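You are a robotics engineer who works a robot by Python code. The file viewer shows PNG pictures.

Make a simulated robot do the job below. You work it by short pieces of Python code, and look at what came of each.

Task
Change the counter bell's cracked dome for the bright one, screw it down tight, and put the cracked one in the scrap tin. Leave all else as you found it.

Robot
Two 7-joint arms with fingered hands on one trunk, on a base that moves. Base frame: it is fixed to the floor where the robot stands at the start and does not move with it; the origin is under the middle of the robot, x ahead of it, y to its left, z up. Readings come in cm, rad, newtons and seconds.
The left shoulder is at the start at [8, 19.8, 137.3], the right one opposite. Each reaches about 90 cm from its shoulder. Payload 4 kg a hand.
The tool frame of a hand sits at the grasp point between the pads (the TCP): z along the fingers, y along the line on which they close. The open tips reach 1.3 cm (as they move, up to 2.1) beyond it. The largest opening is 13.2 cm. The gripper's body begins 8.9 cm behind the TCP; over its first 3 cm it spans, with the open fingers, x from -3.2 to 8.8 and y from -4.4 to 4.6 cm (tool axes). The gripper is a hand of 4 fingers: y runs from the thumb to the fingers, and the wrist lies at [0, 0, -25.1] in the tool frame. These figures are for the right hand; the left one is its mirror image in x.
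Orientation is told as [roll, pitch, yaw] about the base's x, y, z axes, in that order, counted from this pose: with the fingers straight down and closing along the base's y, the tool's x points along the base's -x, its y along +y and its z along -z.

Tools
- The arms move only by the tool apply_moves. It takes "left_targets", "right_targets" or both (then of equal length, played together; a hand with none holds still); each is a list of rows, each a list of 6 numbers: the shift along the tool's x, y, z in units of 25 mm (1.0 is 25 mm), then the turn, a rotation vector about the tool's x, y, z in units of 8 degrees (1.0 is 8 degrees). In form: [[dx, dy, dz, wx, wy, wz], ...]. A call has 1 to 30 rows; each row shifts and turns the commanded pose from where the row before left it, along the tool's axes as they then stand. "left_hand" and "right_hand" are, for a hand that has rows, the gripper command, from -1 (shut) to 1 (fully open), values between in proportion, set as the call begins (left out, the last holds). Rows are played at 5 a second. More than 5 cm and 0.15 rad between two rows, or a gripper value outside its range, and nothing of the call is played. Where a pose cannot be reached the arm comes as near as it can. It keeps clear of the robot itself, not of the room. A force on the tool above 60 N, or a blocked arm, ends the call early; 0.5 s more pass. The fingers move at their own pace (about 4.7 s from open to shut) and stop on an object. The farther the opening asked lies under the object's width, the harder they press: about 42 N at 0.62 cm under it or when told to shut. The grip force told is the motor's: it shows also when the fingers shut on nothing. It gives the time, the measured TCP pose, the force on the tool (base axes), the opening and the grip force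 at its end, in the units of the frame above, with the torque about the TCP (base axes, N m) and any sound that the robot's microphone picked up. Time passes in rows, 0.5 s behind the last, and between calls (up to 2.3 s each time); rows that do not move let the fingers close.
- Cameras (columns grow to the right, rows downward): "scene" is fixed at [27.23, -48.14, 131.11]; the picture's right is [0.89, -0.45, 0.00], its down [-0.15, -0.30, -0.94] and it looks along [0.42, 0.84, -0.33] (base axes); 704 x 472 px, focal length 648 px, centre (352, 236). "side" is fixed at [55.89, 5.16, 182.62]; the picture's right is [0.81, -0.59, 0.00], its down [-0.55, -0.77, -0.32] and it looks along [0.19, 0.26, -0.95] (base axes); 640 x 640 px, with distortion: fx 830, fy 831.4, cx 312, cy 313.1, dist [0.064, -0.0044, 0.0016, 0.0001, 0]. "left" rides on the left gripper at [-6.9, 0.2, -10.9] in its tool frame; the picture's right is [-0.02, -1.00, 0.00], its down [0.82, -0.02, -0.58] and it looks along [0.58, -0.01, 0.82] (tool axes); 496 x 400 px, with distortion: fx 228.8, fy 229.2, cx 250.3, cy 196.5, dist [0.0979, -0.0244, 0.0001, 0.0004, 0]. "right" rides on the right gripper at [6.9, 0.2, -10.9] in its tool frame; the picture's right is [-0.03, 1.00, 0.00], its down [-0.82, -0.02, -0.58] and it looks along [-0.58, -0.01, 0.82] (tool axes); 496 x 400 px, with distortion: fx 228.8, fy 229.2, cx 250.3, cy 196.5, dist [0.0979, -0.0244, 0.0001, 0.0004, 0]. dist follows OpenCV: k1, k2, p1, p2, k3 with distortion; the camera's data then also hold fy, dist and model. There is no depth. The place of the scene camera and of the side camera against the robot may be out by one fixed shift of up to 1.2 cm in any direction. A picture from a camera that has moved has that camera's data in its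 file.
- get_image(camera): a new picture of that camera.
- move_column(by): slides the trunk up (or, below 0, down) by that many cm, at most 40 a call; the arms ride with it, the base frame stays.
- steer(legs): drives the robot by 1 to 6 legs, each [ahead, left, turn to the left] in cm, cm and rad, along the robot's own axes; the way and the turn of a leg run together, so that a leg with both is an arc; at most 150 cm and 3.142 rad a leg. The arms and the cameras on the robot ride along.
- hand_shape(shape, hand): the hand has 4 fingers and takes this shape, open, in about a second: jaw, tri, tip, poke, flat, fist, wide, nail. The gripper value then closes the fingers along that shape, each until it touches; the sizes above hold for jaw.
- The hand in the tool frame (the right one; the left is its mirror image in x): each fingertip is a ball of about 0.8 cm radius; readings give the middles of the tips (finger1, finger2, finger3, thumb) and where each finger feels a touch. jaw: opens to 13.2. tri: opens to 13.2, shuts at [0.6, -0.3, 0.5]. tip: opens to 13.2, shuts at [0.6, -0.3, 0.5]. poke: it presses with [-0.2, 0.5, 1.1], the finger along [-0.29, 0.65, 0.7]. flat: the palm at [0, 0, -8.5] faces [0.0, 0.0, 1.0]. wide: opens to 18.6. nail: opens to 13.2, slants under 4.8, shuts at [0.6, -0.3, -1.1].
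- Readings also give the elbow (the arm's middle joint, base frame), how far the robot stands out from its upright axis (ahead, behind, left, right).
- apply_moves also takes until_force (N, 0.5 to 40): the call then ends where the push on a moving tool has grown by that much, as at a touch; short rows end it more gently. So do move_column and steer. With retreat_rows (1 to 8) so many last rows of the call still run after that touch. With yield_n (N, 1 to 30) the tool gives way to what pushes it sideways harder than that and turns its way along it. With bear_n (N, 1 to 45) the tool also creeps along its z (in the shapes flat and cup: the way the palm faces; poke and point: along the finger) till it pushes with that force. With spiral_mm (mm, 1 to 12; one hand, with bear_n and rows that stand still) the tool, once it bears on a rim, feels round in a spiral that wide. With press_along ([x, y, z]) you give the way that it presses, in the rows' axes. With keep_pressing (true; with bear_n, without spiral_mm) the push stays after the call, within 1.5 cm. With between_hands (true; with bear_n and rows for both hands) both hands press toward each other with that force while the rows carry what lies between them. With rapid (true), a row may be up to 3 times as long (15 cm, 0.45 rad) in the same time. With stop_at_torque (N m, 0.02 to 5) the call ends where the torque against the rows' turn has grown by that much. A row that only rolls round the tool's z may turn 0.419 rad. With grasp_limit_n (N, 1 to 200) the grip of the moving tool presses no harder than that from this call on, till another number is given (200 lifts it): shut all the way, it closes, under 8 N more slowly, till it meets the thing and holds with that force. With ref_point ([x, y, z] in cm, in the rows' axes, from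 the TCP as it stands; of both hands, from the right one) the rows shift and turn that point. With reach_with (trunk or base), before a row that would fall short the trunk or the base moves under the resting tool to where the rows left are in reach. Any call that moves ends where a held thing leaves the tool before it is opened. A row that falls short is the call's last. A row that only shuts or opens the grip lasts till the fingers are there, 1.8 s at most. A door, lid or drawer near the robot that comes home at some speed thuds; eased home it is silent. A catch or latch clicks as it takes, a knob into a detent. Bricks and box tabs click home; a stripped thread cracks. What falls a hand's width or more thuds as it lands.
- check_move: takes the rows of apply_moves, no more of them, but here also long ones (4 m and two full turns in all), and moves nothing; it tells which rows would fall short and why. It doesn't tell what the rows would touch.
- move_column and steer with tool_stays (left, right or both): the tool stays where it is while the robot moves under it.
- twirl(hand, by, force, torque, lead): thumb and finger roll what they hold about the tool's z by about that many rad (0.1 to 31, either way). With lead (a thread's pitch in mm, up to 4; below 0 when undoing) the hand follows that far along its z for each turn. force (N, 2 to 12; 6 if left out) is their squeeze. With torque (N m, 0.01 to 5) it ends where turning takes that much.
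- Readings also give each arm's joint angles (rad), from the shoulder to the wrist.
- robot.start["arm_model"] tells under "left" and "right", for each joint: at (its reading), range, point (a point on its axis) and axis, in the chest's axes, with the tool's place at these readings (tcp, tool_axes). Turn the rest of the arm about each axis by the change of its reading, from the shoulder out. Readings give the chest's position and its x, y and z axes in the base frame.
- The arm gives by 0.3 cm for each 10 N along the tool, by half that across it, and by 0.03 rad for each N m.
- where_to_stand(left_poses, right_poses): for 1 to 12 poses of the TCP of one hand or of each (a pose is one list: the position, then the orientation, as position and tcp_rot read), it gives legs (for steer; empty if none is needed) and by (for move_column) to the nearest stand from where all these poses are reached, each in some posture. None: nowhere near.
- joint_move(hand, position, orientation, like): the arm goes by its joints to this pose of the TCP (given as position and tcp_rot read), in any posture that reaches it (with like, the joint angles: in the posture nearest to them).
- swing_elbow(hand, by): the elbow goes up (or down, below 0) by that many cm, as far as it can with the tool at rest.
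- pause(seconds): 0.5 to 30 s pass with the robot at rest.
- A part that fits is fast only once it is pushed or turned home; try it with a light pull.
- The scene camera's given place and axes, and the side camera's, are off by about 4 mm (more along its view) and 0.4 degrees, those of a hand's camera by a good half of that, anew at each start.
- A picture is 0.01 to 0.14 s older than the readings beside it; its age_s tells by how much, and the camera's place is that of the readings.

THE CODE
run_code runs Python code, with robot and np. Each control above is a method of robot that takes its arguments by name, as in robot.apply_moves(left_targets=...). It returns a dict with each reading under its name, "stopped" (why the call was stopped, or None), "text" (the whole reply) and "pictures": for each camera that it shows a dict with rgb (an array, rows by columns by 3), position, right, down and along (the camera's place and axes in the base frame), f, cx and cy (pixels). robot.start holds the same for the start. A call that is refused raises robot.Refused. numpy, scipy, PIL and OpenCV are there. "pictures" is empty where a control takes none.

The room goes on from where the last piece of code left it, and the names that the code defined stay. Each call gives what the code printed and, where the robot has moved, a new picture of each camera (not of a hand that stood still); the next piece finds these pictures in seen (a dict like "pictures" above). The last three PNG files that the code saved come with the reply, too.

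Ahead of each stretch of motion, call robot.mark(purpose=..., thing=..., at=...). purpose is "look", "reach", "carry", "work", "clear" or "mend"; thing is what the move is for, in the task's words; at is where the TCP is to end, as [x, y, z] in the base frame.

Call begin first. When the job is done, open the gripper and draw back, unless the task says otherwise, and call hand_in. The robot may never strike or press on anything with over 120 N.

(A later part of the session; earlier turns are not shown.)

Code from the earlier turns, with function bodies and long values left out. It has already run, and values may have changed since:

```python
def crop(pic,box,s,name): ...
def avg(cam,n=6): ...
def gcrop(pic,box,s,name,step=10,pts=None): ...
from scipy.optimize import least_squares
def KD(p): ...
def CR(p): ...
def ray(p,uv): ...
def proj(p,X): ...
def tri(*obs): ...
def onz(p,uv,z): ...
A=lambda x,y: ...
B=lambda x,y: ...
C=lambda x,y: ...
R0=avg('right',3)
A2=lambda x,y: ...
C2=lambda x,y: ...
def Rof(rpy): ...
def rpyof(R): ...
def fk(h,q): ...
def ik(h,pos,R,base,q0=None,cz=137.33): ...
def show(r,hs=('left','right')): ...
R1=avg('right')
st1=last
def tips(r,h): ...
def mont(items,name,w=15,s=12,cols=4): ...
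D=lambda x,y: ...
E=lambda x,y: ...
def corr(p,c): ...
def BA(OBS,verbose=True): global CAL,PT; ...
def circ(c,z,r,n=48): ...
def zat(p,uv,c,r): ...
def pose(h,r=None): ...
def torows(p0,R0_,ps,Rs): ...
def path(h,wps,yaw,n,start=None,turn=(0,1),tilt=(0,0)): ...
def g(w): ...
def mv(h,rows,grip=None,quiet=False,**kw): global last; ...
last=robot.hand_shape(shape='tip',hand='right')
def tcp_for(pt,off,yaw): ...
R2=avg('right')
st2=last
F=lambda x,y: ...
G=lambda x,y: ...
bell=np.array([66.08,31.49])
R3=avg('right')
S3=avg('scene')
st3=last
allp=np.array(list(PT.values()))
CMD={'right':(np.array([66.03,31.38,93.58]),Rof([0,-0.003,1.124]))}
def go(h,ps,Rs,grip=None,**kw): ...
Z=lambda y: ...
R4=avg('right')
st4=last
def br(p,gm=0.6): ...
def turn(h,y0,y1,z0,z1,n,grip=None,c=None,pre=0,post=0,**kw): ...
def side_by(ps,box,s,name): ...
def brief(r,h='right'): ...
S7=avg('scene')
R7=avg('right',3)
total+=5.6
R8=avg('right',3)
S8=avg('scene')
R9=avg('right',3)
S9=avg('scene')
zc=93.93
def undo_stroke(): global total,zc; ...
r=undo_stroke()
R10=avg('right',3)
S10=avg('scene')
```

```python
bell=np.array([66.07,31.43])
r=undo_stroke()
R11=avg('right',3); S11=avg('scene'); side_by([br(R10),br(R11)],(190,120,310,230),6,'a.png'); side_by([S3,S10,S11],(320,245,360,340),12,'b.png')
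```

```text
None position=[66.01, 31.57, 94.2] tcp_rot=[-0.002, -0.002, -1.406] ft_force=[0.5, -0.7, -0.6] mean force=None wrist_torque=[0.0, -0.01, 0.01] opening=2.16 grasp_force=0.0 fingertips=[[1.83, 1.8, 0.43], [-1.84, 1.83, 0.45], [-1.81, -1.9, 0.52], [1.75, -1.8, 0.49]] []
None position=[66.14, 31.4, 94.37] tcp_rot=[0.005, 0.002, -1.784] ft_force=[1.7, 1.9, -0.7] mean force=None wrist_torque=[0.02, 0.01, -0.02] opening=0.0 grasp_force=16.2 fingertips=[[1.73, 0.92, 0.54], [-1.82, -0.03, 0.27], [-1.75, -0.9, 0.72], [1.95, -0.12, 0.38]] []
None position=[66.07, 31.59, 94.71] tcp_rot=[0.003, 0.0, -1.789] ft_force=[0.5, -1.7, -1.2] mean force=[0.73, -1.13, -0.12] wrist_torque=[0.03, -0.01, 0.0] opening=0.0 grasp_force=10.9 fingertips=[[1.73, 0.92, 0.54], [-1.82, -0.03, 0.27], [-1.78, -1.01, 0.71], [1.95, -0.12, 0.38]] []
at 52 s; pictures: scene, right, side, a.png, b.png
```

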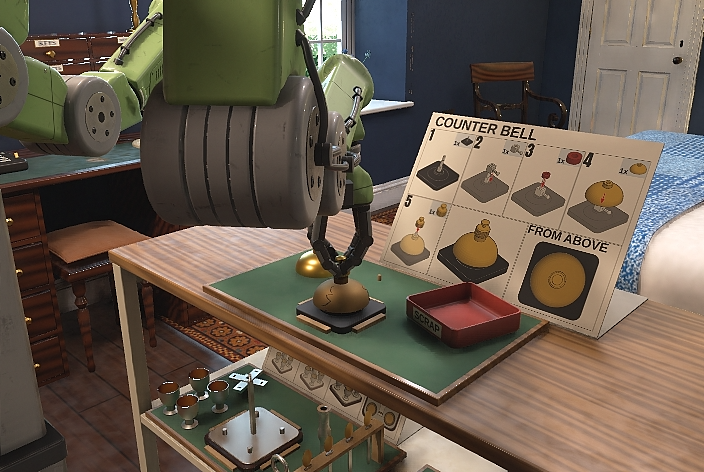

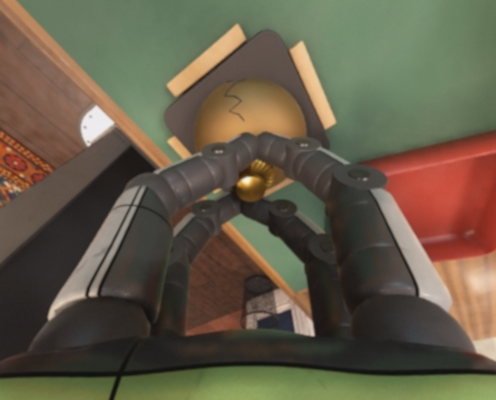

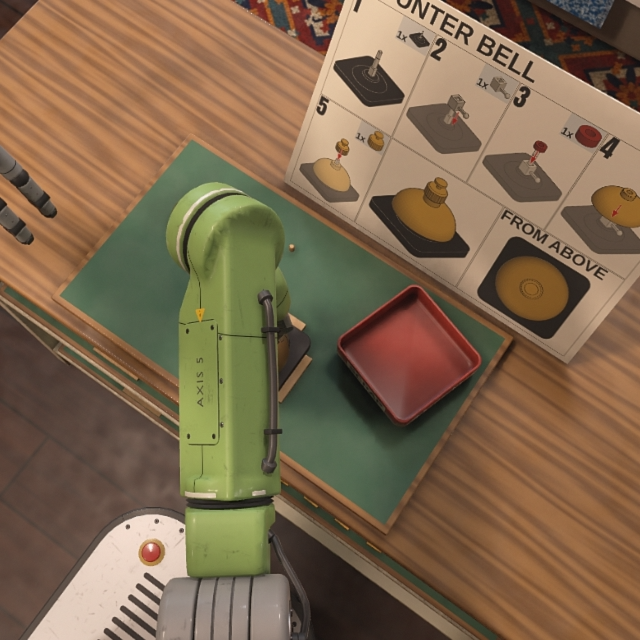

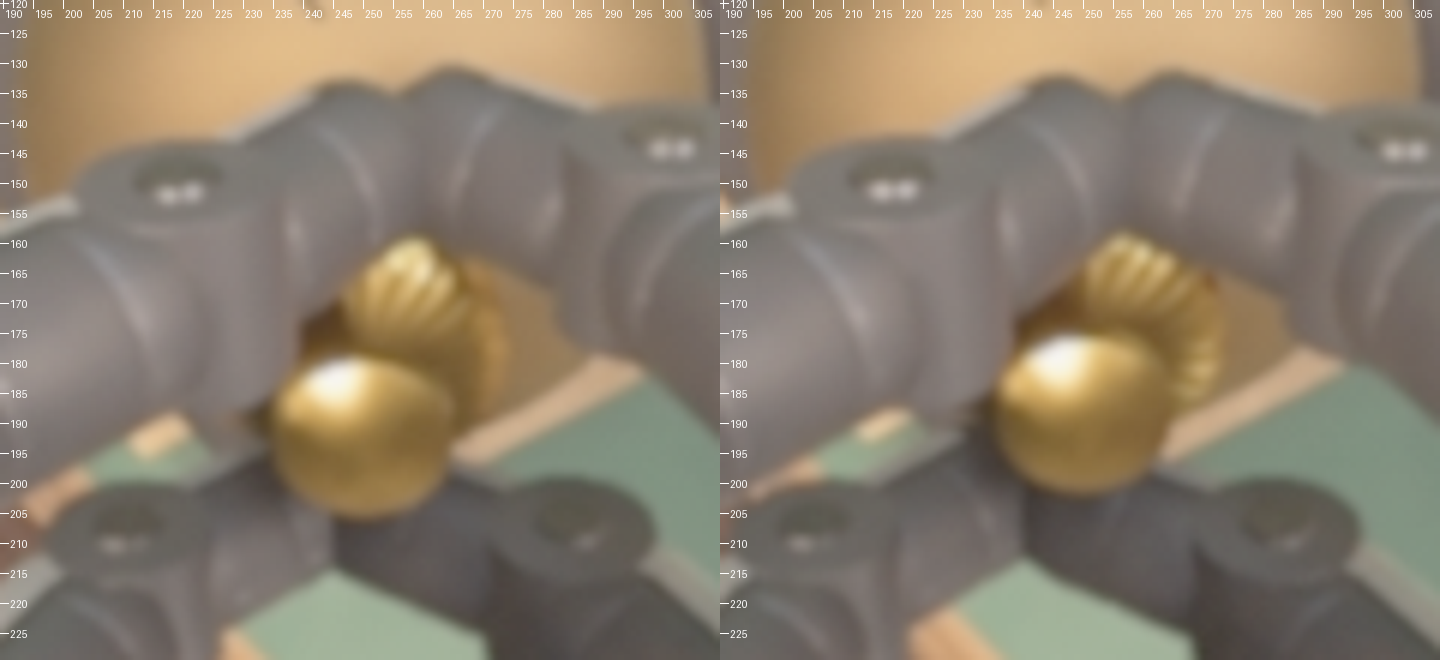

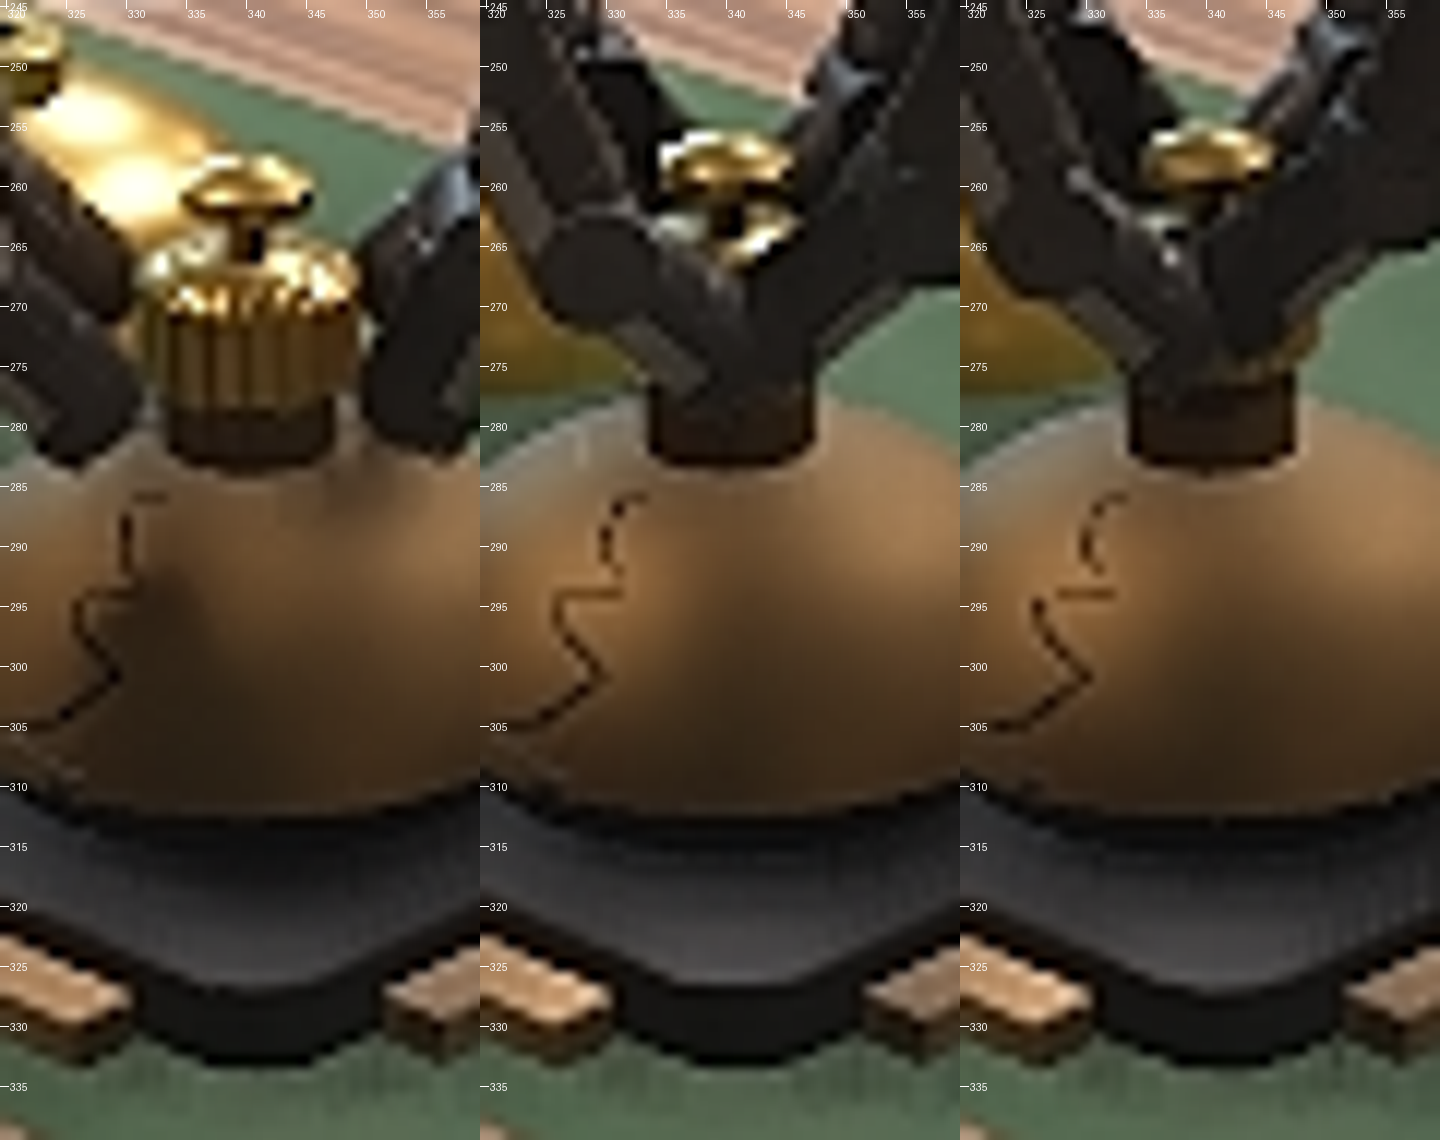

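```python
CMD['right']=(np.array([66.07,31.50,94.66]),Z(4.497)); bell=np.array([66.08,31.46]); zc=94.11
OFF=np.array([1.8,0,0])
robot.mark(purpose='reach',thing="counter bell's screw knob",at=list(tcp_for([*bell,zc],OFF,-1.4)))
# open, wind back, and slide the knob from the middle to the thumb-finger pair on the way
n=20; v=np.ones(n); v[0]=v[-1]=.5; s=np.r_[0,0,0,np.cumsum(v)/v.sum()]
ys=4.497+(-1.4-4.497)*s; w=np.clip((s-0.25)/0.7,0,1)
ps=[tcp_for([*bell,94.66+(zc-94.66)*k],OFF*k,y) for k,y in zip(w,ys)]
try:
    r=go('right',ps,[Z(y) for y in ys],g(3.7))
    R12=avg('right',3); gcrop(br(R12),(170,80,330,230),7,'a.png',10)
except robot.Refused as e: print('refused',e)
```

```text
refused row 13 steps farther than a row can; nothing moved
at 52 s; pictures: scene, side
```

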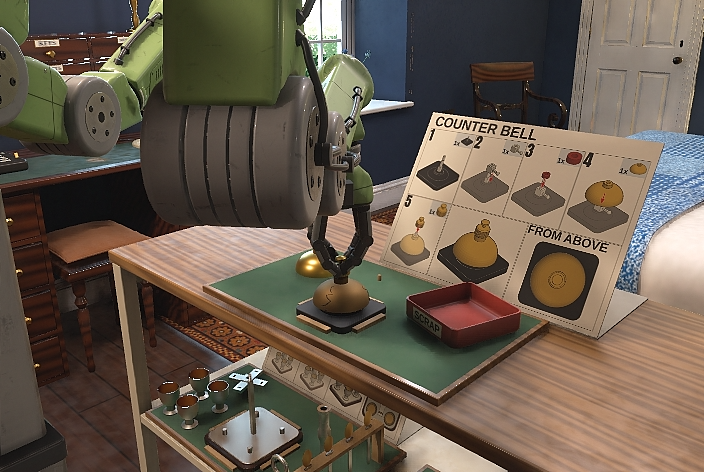

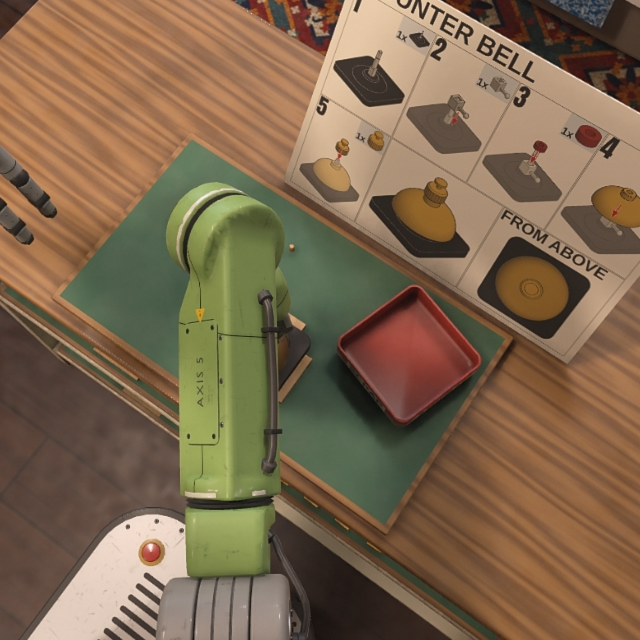

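```python
r=go('right',ps,[Z(y) for y in ys],g(3.7),rapid=True)
R12=avg('right',3); gcrop(br(R12),(170,80,330,230),7,'a.png',10)
```

```text
stopped: None
time_s: 57.9
right_position: [66.47, 29.66, 94.02]
right_tcp_rot: [0.0, -0.002, -1.406]
right_ft_force: [-0.7, -0.8, 0.2]
right_wrist_torque: [0.02, -0.03, -0.02]
right_opening: 3.69
right_grasp_force: 0.1
right_shape: tip
right_fingertips: [[1.79, 2.69, 0.5], [-1.84, 2.65, 0.5], [-1.8, -2.57, 0.53], [1.81, -2.71, 0.53]]
right_joint angles: [-0.6, 0.138, 0.347, 1.574, 1.859, 2.848, 2.637]
right joints allow a turn about the tool's z of: [0.349, -6.109]
trunk travel left (down, up): [-78.7, 5.3]
robot x, y, heading: [27.55, 11.56, 0.349]
chest position: [27.56, 11.62, 137.91]
at 58 s; pictures: scene, right, side, a.png
```

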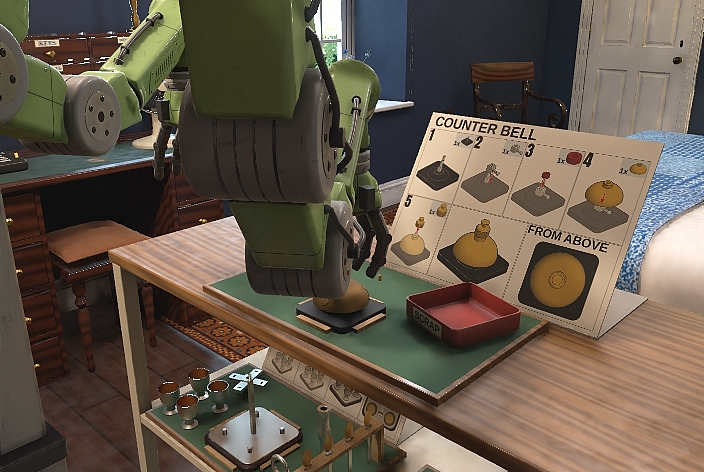

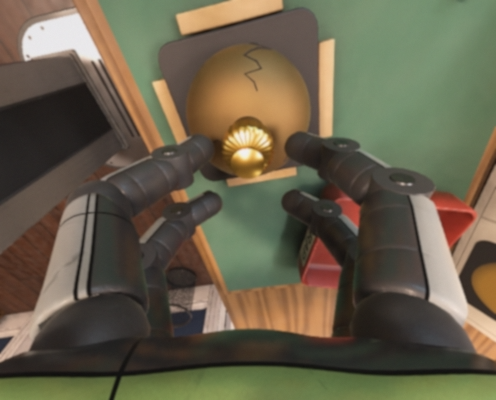

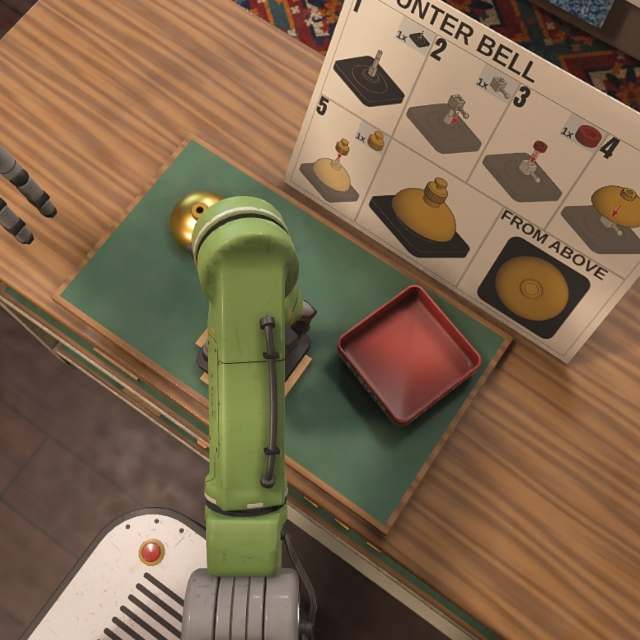

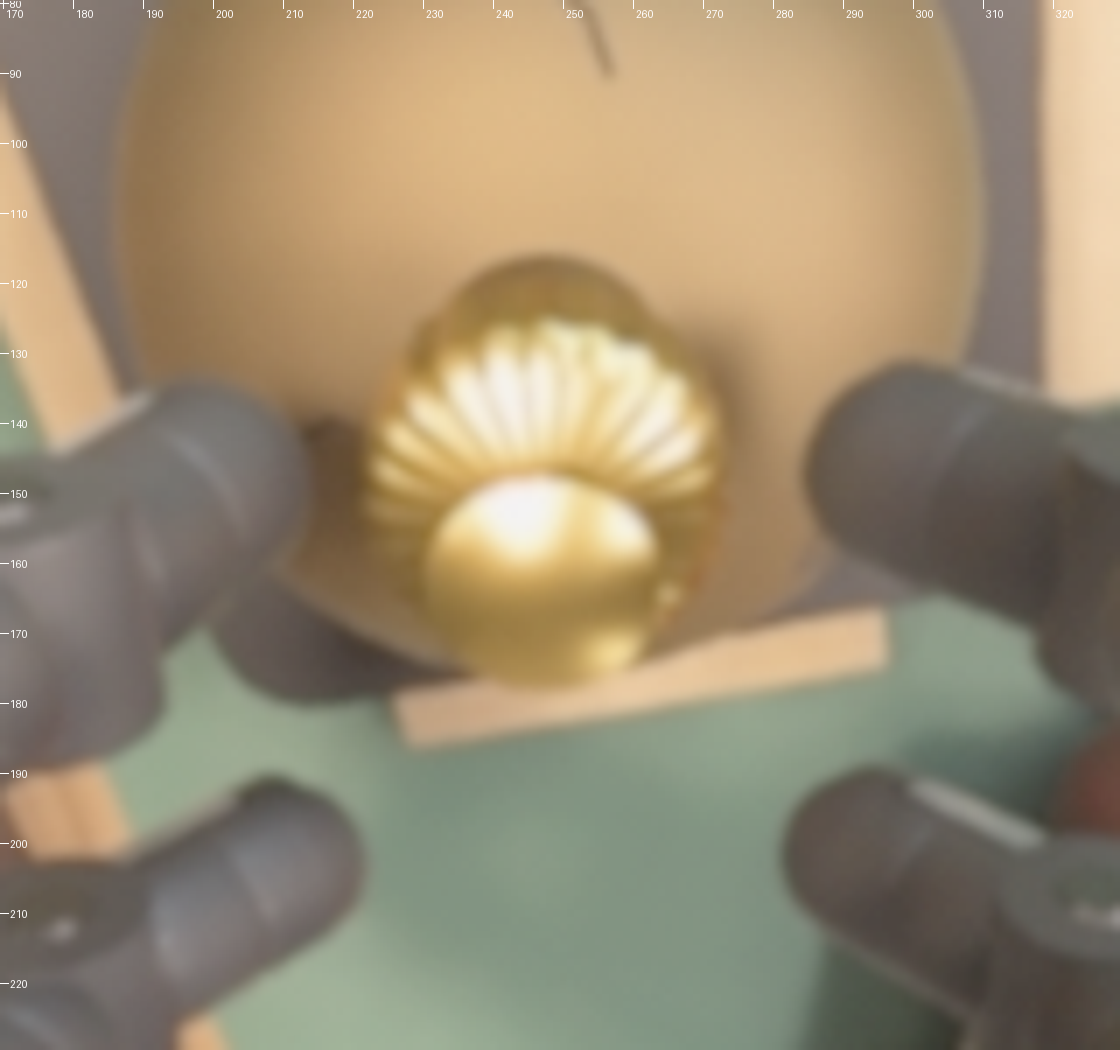

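```python
def toolcam(h,pics_states):
    Rs=[];ps_=[]
    for P_,s_ in pics_states:
        p,R=pose(h,s_); Rs.append(CR(P_)@R); ps_.append(R.T@(P_['position']-p))
    q=dict(pics_states[0][0]); U,_,Vt=np.linalg.svd(np.mean(Rs,0)); q['right'],q['down'],q['along']=U@Vt; q['position']=np.mean(ps_,0); return q
TCr=corr(toolcam('right',[(R0,robot.start),(R1,st1),(R2,st2),(R3,st3),(R4,st4),(R12,last)]),CAL['right'])
print(TCr['position'])
tp=np.array([[1.8,2.8,.5],[-1.8,2.8,.5],[-1.8,-2.8,.5],[1.8,-2.8,.5]]); uv=np.array([F(*u) for u in [(854,882),(813,1212),(279,1221),(217,897)]])
s=least_squares(lambda d:(proj({**TCr,'position':TCr['position']+d},tp)-uv).ravel(),np.zeros(3)); print(s.x,s.fun)
TCr['position']=TCr['position']+s.x
for nm,uvb in [('R3',(249.9,198.3)),('R5',(247.8,194.6)),('R7',(250.3,193.8)),('R12',(246.9,162.8))]:
    print(nm,[onz(TCr,uvb,z) for z in (-1.2,-1.4)])
print('top edge',onz(TCr,(247.4,125.3),-0.2),onz(TCr,(221.8,150.5),-0.2),onz(TCr,(273.2,149.5),-0.2))
Rc=corr(R12,CAL['right']); gcrop(R12,(140,0,360,200),5,'a.png',10,proj(Rc,np.vstack([allp,circ(bell,94.26,1.33,24),circ(bell,88.5,4.25)]))-.5)
```

```text
[  6.746   0.007 -11.138]
[0.012 0.127 0.157] [-0.079  0.185  0.166 -0.037 -0.663  0.033  0.504 -0.189]
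R3 [array([-0.242, -0.014, -1.2  ]), array([-0.099, -0.011, -1.4  ])]
R5 [array([-0.004, -0.118, -1.2  ]), array([ 0.134, -0.113, -1.4  ])]
R7 [array([ 0.044,  0.013, -1.2  ]), array([ 0.181,  0.016, -1.4  ])]
R12 [array([ 1.821, -0.111, -1.2  ]), array([ 1.922, -0.106, -1.4  ])]
top edge [ 3.251 -0.056 -0.2  ] [ 2.021 -1.377 -0.2  ] [ 2.021  1.204 -0.2  ]
at 58 s; pictures: a.png
```

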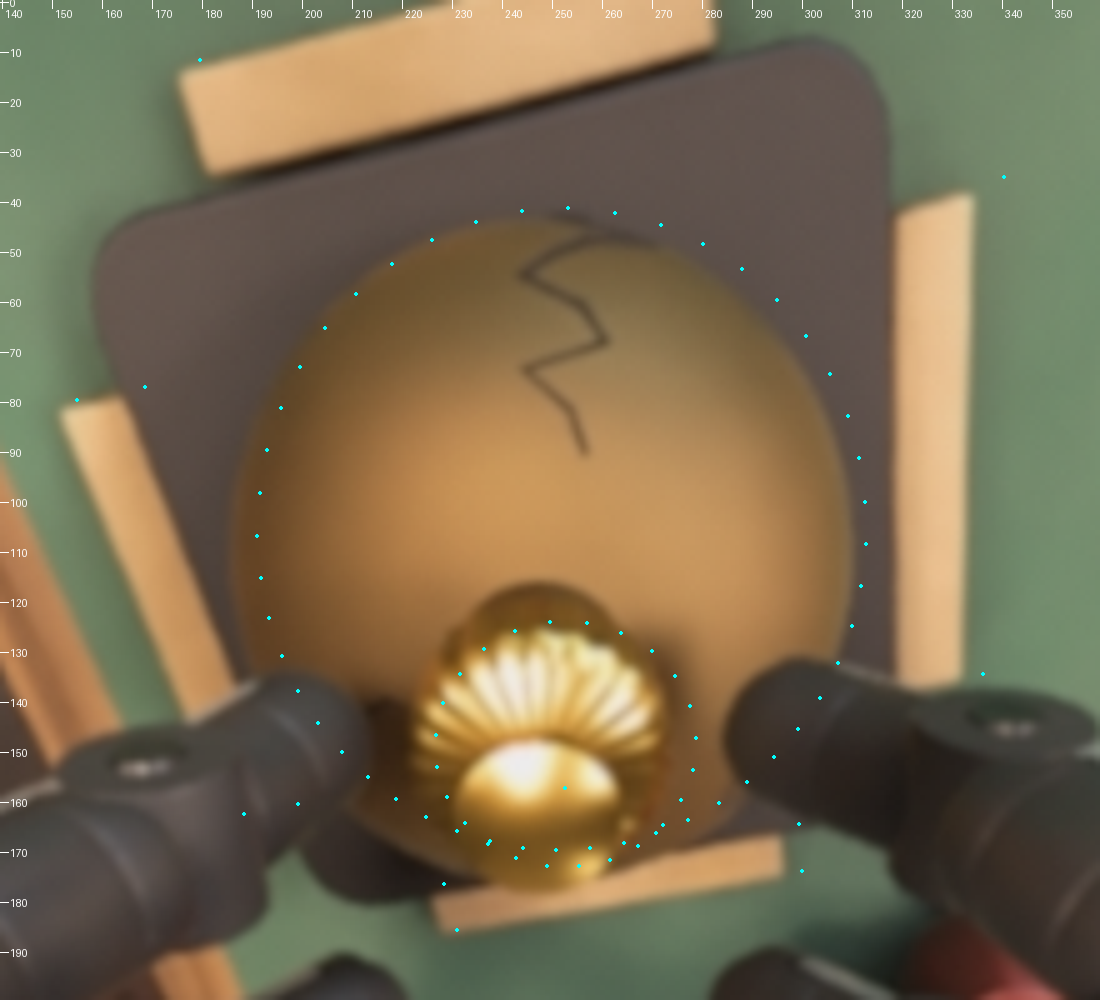

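```python
CMD['right']=(tcp_for([*bell,94.08],[1.91,-0.09,0],-1.404),Z(-1.404))
def pturn(y0,y1,z0,z1,n,grip=None,pre=0,post=0,**kw):
    v=np.ones(n)
    if n>4: v[0]=v[-1]=0.5
    s=np.r_[np.zeros(pre),np.cumsum(v)/v.sum(),np.ones(post)]
    return go('right',[tcp_for([*bell,z0+(z1-z0)*k],OFF,y0+(y1-y0)*k) for k in s],[Z(y0+(y1-y0)*k) for k in s],grip,**kw)
robot.mark(purpose='reach',thing="counter bell's screw knob",at=list(tcp_for([*bell,94.08],OFF,-1.404)))
r=pturn(-1.404,-1.404,94.08,94.08,1,-1,post=5,grasp_limit_n=12)
R13=avg('right',3); gcrop(br(R13),(170,80,330,230),7,'a.png',10)
```

```text
stopped: None
time_s: 59.6
right_position: [66.34, 29.8, 94.02]
right_tcp_rot: [-0.001, -0.001, -1.401]
right_ft_force: [1.0, 0.3, 0.2]
right_mean force: [-0.12, 0.09, 0.31]
right_wrist_torque: [-0.03, -0.01, 0.0]
right_opening: 1.57
right_grasp_force: 8.1
right_shape: tip
right_fingertips: [[1.81, 1.97, 0.56], [-1.82, 0.78, 0.67], [-1.76, -0.65, 0.64], [1.81, -2.25, 0.53]]
right_touch: [[1.7, 1.34, 0.57], -, -, -]
right_joint angles: [-0.602, 0.141, 0.34, 1.576, 1.864, 2.843, 2.641]
right joints allow a turn about the tool's z of: [0.349, -6.283]
trunk travel left (down, up): [-78.9, 5.1]
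robot x, y, heading: [27.56, 11.56, 0.349]
chest position: [27.57, 11.62, 137.91]
at 60 s; pictures: scene, right, side, a.png
```

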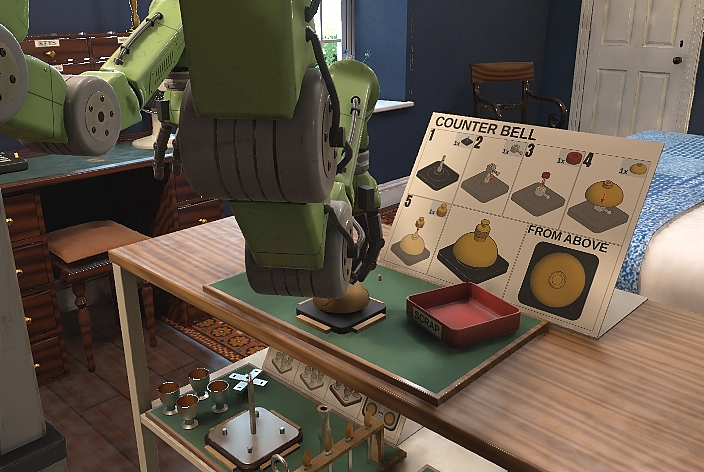

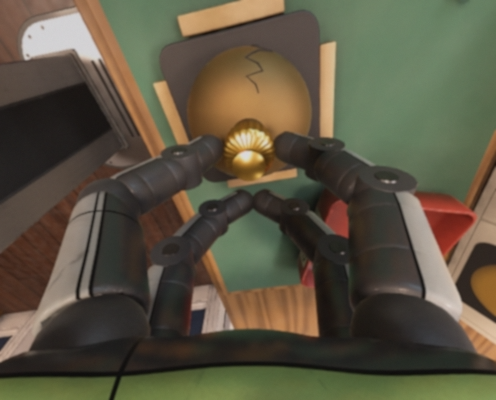

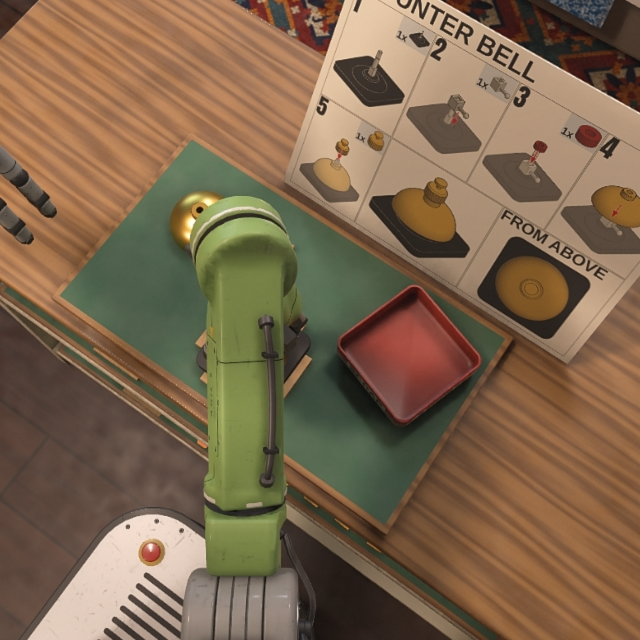

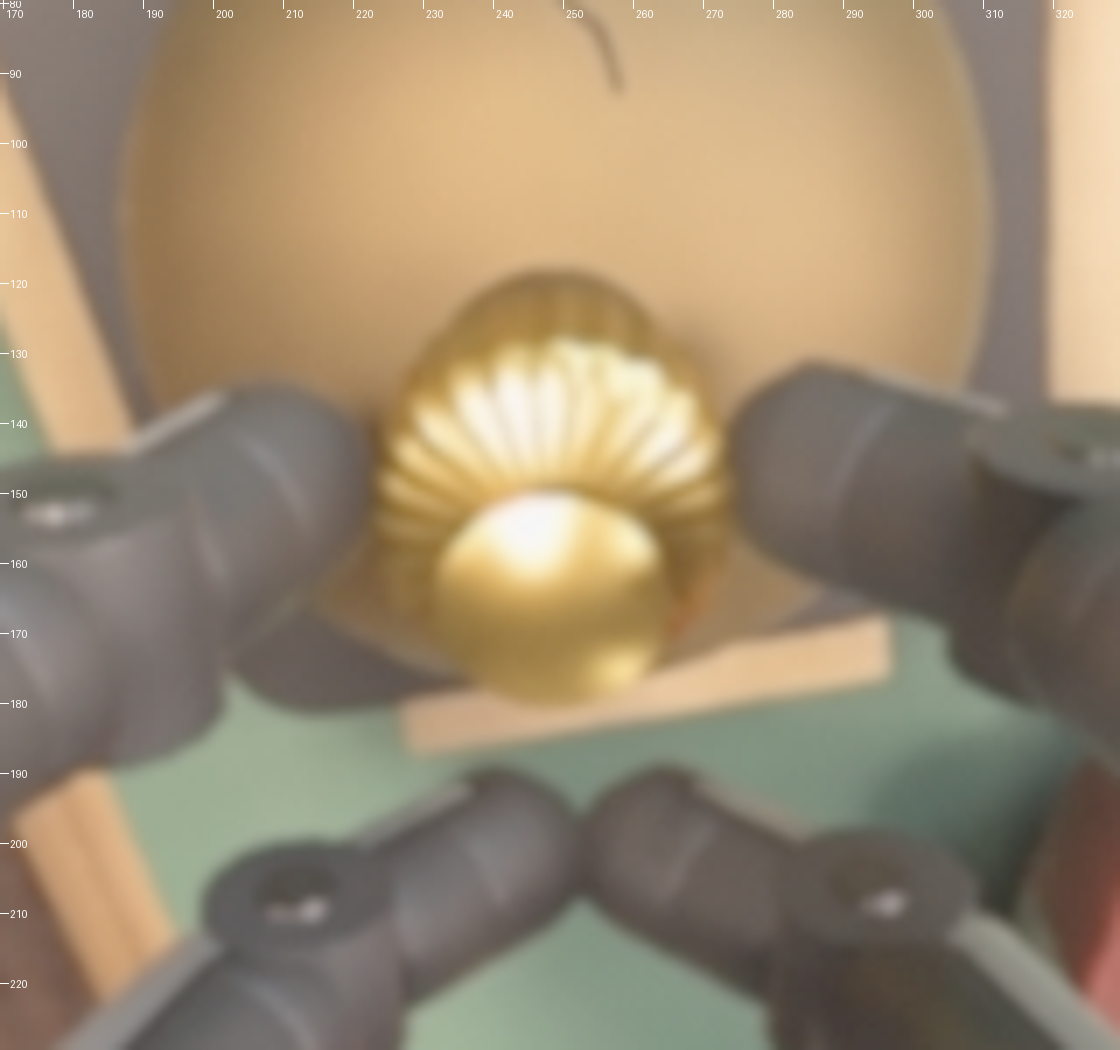

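```python
robot.mark(purpose='work',thing="counter bell's screw knob",at=list(tcp_for([*bell,94.7],OFF,-1.404)))
r=pturn(-1.404,-1.404,94.08,94.68,4,-1,pre=3,post=2,grasp_limit_n=20,until_force=2.5)
R14=avg('right',3); side_by([br(R13),br(R14)],(190,80,310,210),6,'a.png')
```

```text
stopped: stopped in row 5 (right hand): the force on the tool changed by as much as was asked; the commanded pose now lies on the row's line, as far along as the tool got
time_s: 61.1
right_position: [66.33, 29.83, 94.01]
right_tcp_rot: [-0.001, -0.001, -1.401]
right_ft_force: [1.0, 3.2, 0.3]
right_wrist_torque: [0.0, 0.0, -0.01]
right_opening: 1.36
right_grasp_force: 14.7
right_shape: tip
right_fingertips: [[1.8, 1.77, 0.55], [-1.78, 0.73, 0.46], [-1.82, -0.29, 0.45], [1.8, -1.99, 0.54]]
right_touch: [[1.71, 1.32, 0.45], -, -, [1.75, -1.41, 0.46]]
right_joint angles: [-0.602, 0.14, 0.342, 1.576, 1.861, 2.847, 2.637]
right joints allow a turn about the tool's z of: [0.349, -6.283]
trunk travel left (down, up): [-78.9, 5.1]
robot x, y, heading: [27.55, 11.56, 0.349]
chest position: [27.76, 11.74, 138.02]
stopped in row 5 (right hand): the force on the tool changed by as much as was asked; the commanded pose now lies on the row's line, as far along as the tool got
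at 61 s; pictures: scene, side, a.png
```

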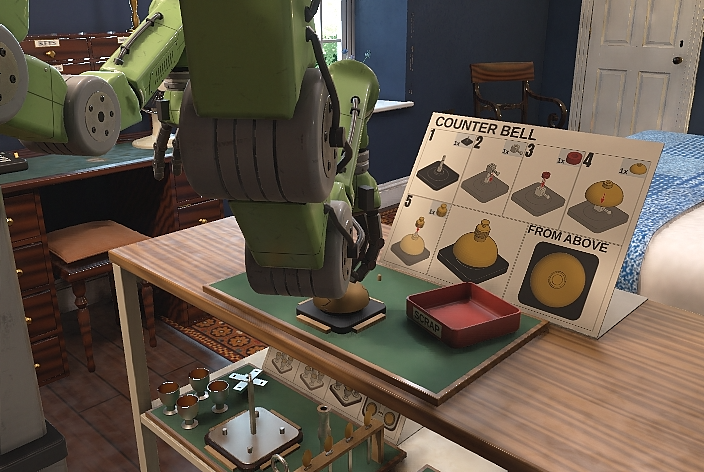

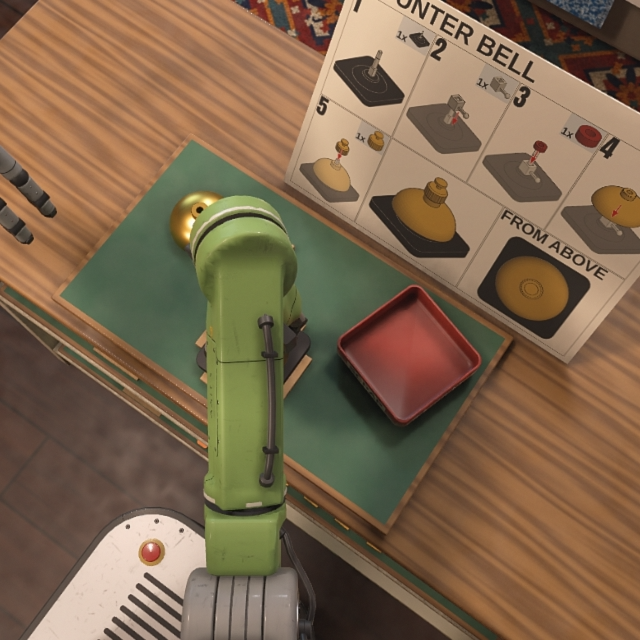

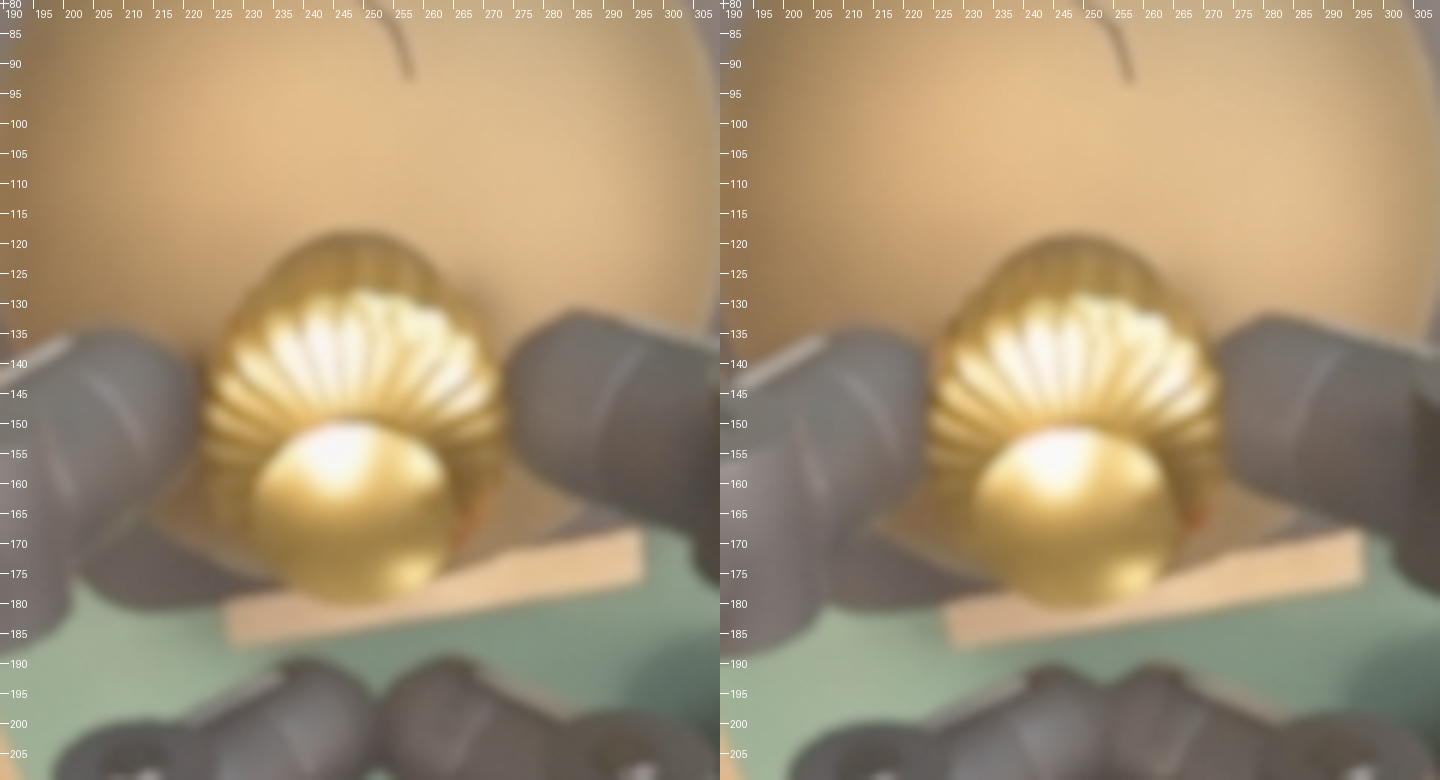

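```python
CMD['right']=(tcp_for([*(bell-[0.01,0.04]),94.1],OFF,-1.404),Z(-1.404))
r=pturn(-1.404,-1.404,94.1,94.5,3,post=3,until_force=4)
R15=avg('right',3); side_by([br(R14),br(R15)],(190,20,310,210),6,'a.png')
```

```text
stopped: stopped in row 4 (right hand): the force on the tool changed by as much as was asked; the commanded pose now lies on the row's line, as far along as the tool got
time_s: 62.3
right_position: [66.28, 29.86, 93.96]
right_tcp_rot: [-0.003, -0.005, -1.401]
right_ft_force: [1.3, 0.8, 1.0]
right_wrist_torque: [-0.04, 0.01, -0.01]
right_opening: 1.4
right_grasp_force: 20.1
right_shape: tip
right_fingertips: [[1.75, 1.66, 0.47], [-1.78, 0.73, 0.46], [-1.71, -0.42, 0.44], [1.96, -1.81, 0.37]]
right_touch: [[1.72, 1.3, 0.55], -, -, [1.73, -1.32, 0.43]]
right_joint angles: [-0.606, 0.14, 0.347, 1.569, 1.85, 2.854, 2.634]
right joints allow a turn about the tool's z of: [0.349, -6.283]
trunk travel left (down, up): [-78.9, 5.1]
robot x, y, heading: [27.55, 11.55, 0.349]
chest position: [27.75, 11.72, 138.02]
stopped in row 4 (right hand): the force on the tool changed by as much as was asked; the commanded pose now lies on the row's line, as far along as the tool got
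at 62 s; pictures: scene, side, a.png
```

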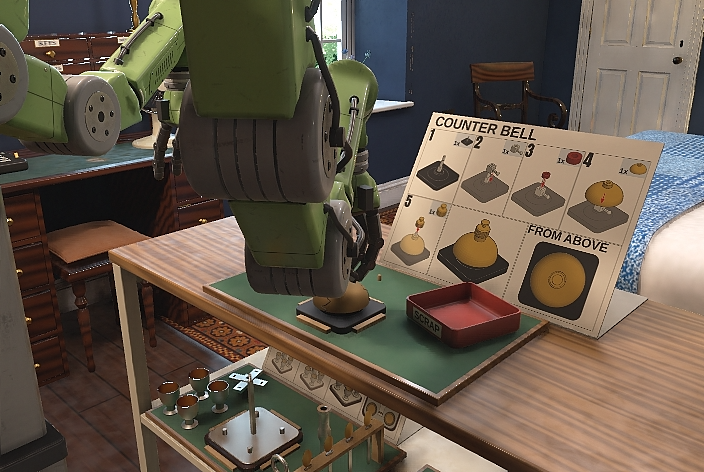

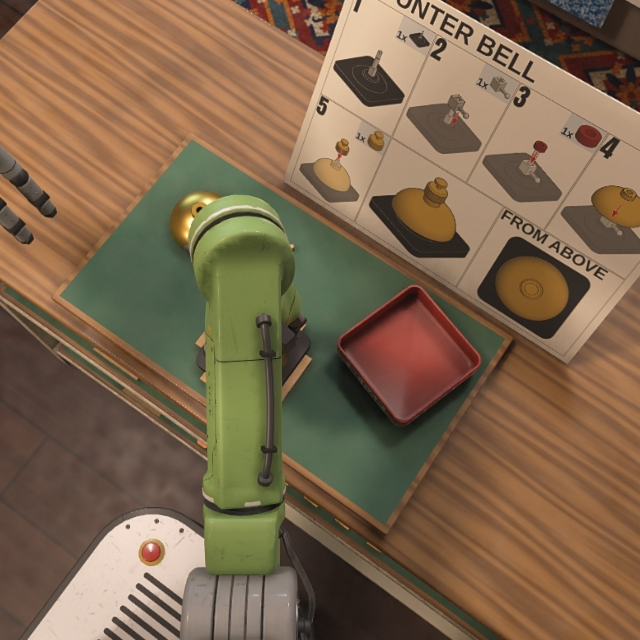

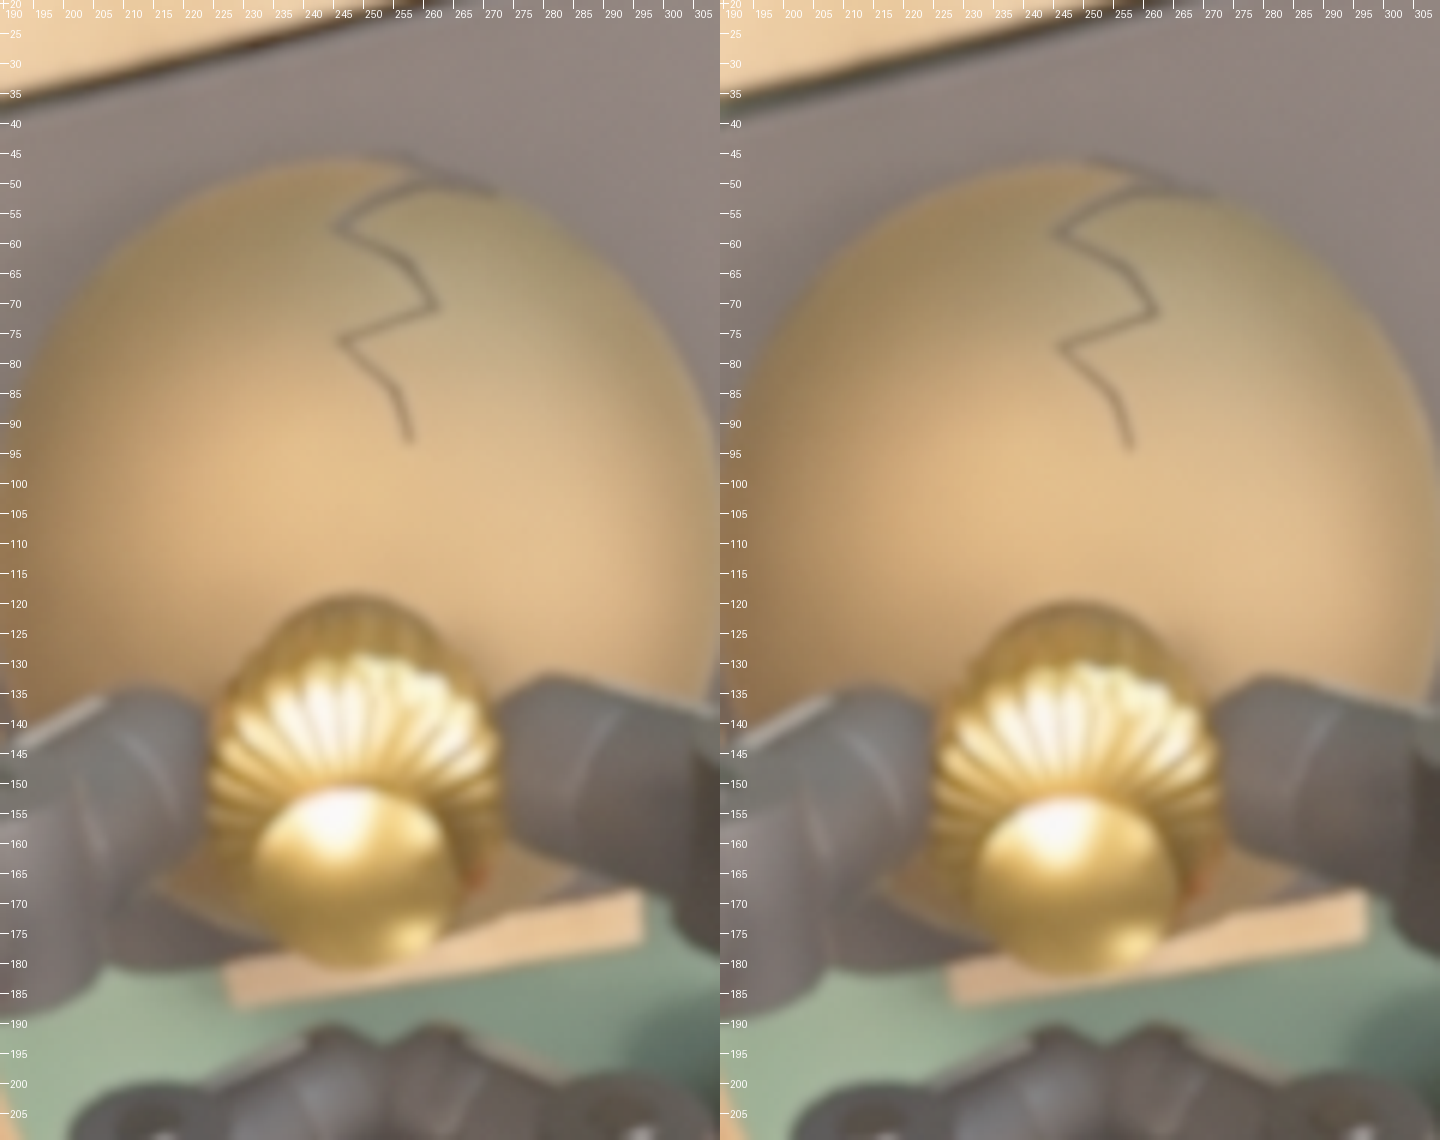

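```python
def rollrows(ang,lift,n,pre=0,post=0):
    v=np.ones(n)
    if n>4: v[0]=v[-1]=.5
    v=np.r_[np.zeros(pre),v/v.sum(),np.zeros(post)]
    return [[0,0,float(-lift*k/2.5),0,0,float(-ang*k/np.radians(8))] for k in v]
robot.mark(purpose='work',thing="counter bell's screw knob",at=list(tcp_for([*bell,94.2],OFF,4.4)))
r=mv('right',rollrows(5.8,0.115,30),-1,rapid=True,ref_point=[1.72,-0.04,0.5],stop_at_torque=0.4,grasp_limit_n=16); total+=5.8
R16=avg('right',3); S16=avg('scene'); side_by([br(R15),br(R16)],(190,20,310,210),6,'a.png'); side_by([S3,S11,S16],(320,245,360,340),12,'b.png')
```

```text
stopped: None
time_s: 68.9
right_position: [65.56, 30.06, 94.26]
right_tcp_rot: [0.001, -0.001, -1.881]
right_ft_force: [-0.2, 4.6, -0.6]
right_wrist_torque: [-0.04, -0.02, 0.05]
right_opening: 1.44
right_grasp_force: 15.3
right_shape: tip
right_fingertips: [[1.75, 1.66, 0.47], [-1.78, 0.73, 0.46], [-1.81, -0.27, 0.5], [1.75, -1.89, 0.39]]
right_touch: [[1.67, 1.23, 0.55], -, -, [1.7, -1.45, 0.41]]
right_joint angles: [-0.621, -0.316, 1.353, 0.738, 2.354, 2.215, -2.651]
right joints allow a turn about the tool's z of: [6.109, -0.349]
trunk travel left (down, up): [-78.9, 5.1]
robot x, y, heading: [27.55, 11.56, 0.349]
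chest position: [27.79, 11.75, 138.33]
at 69 s; pictures: scene, right, side, a.png, b.png
```

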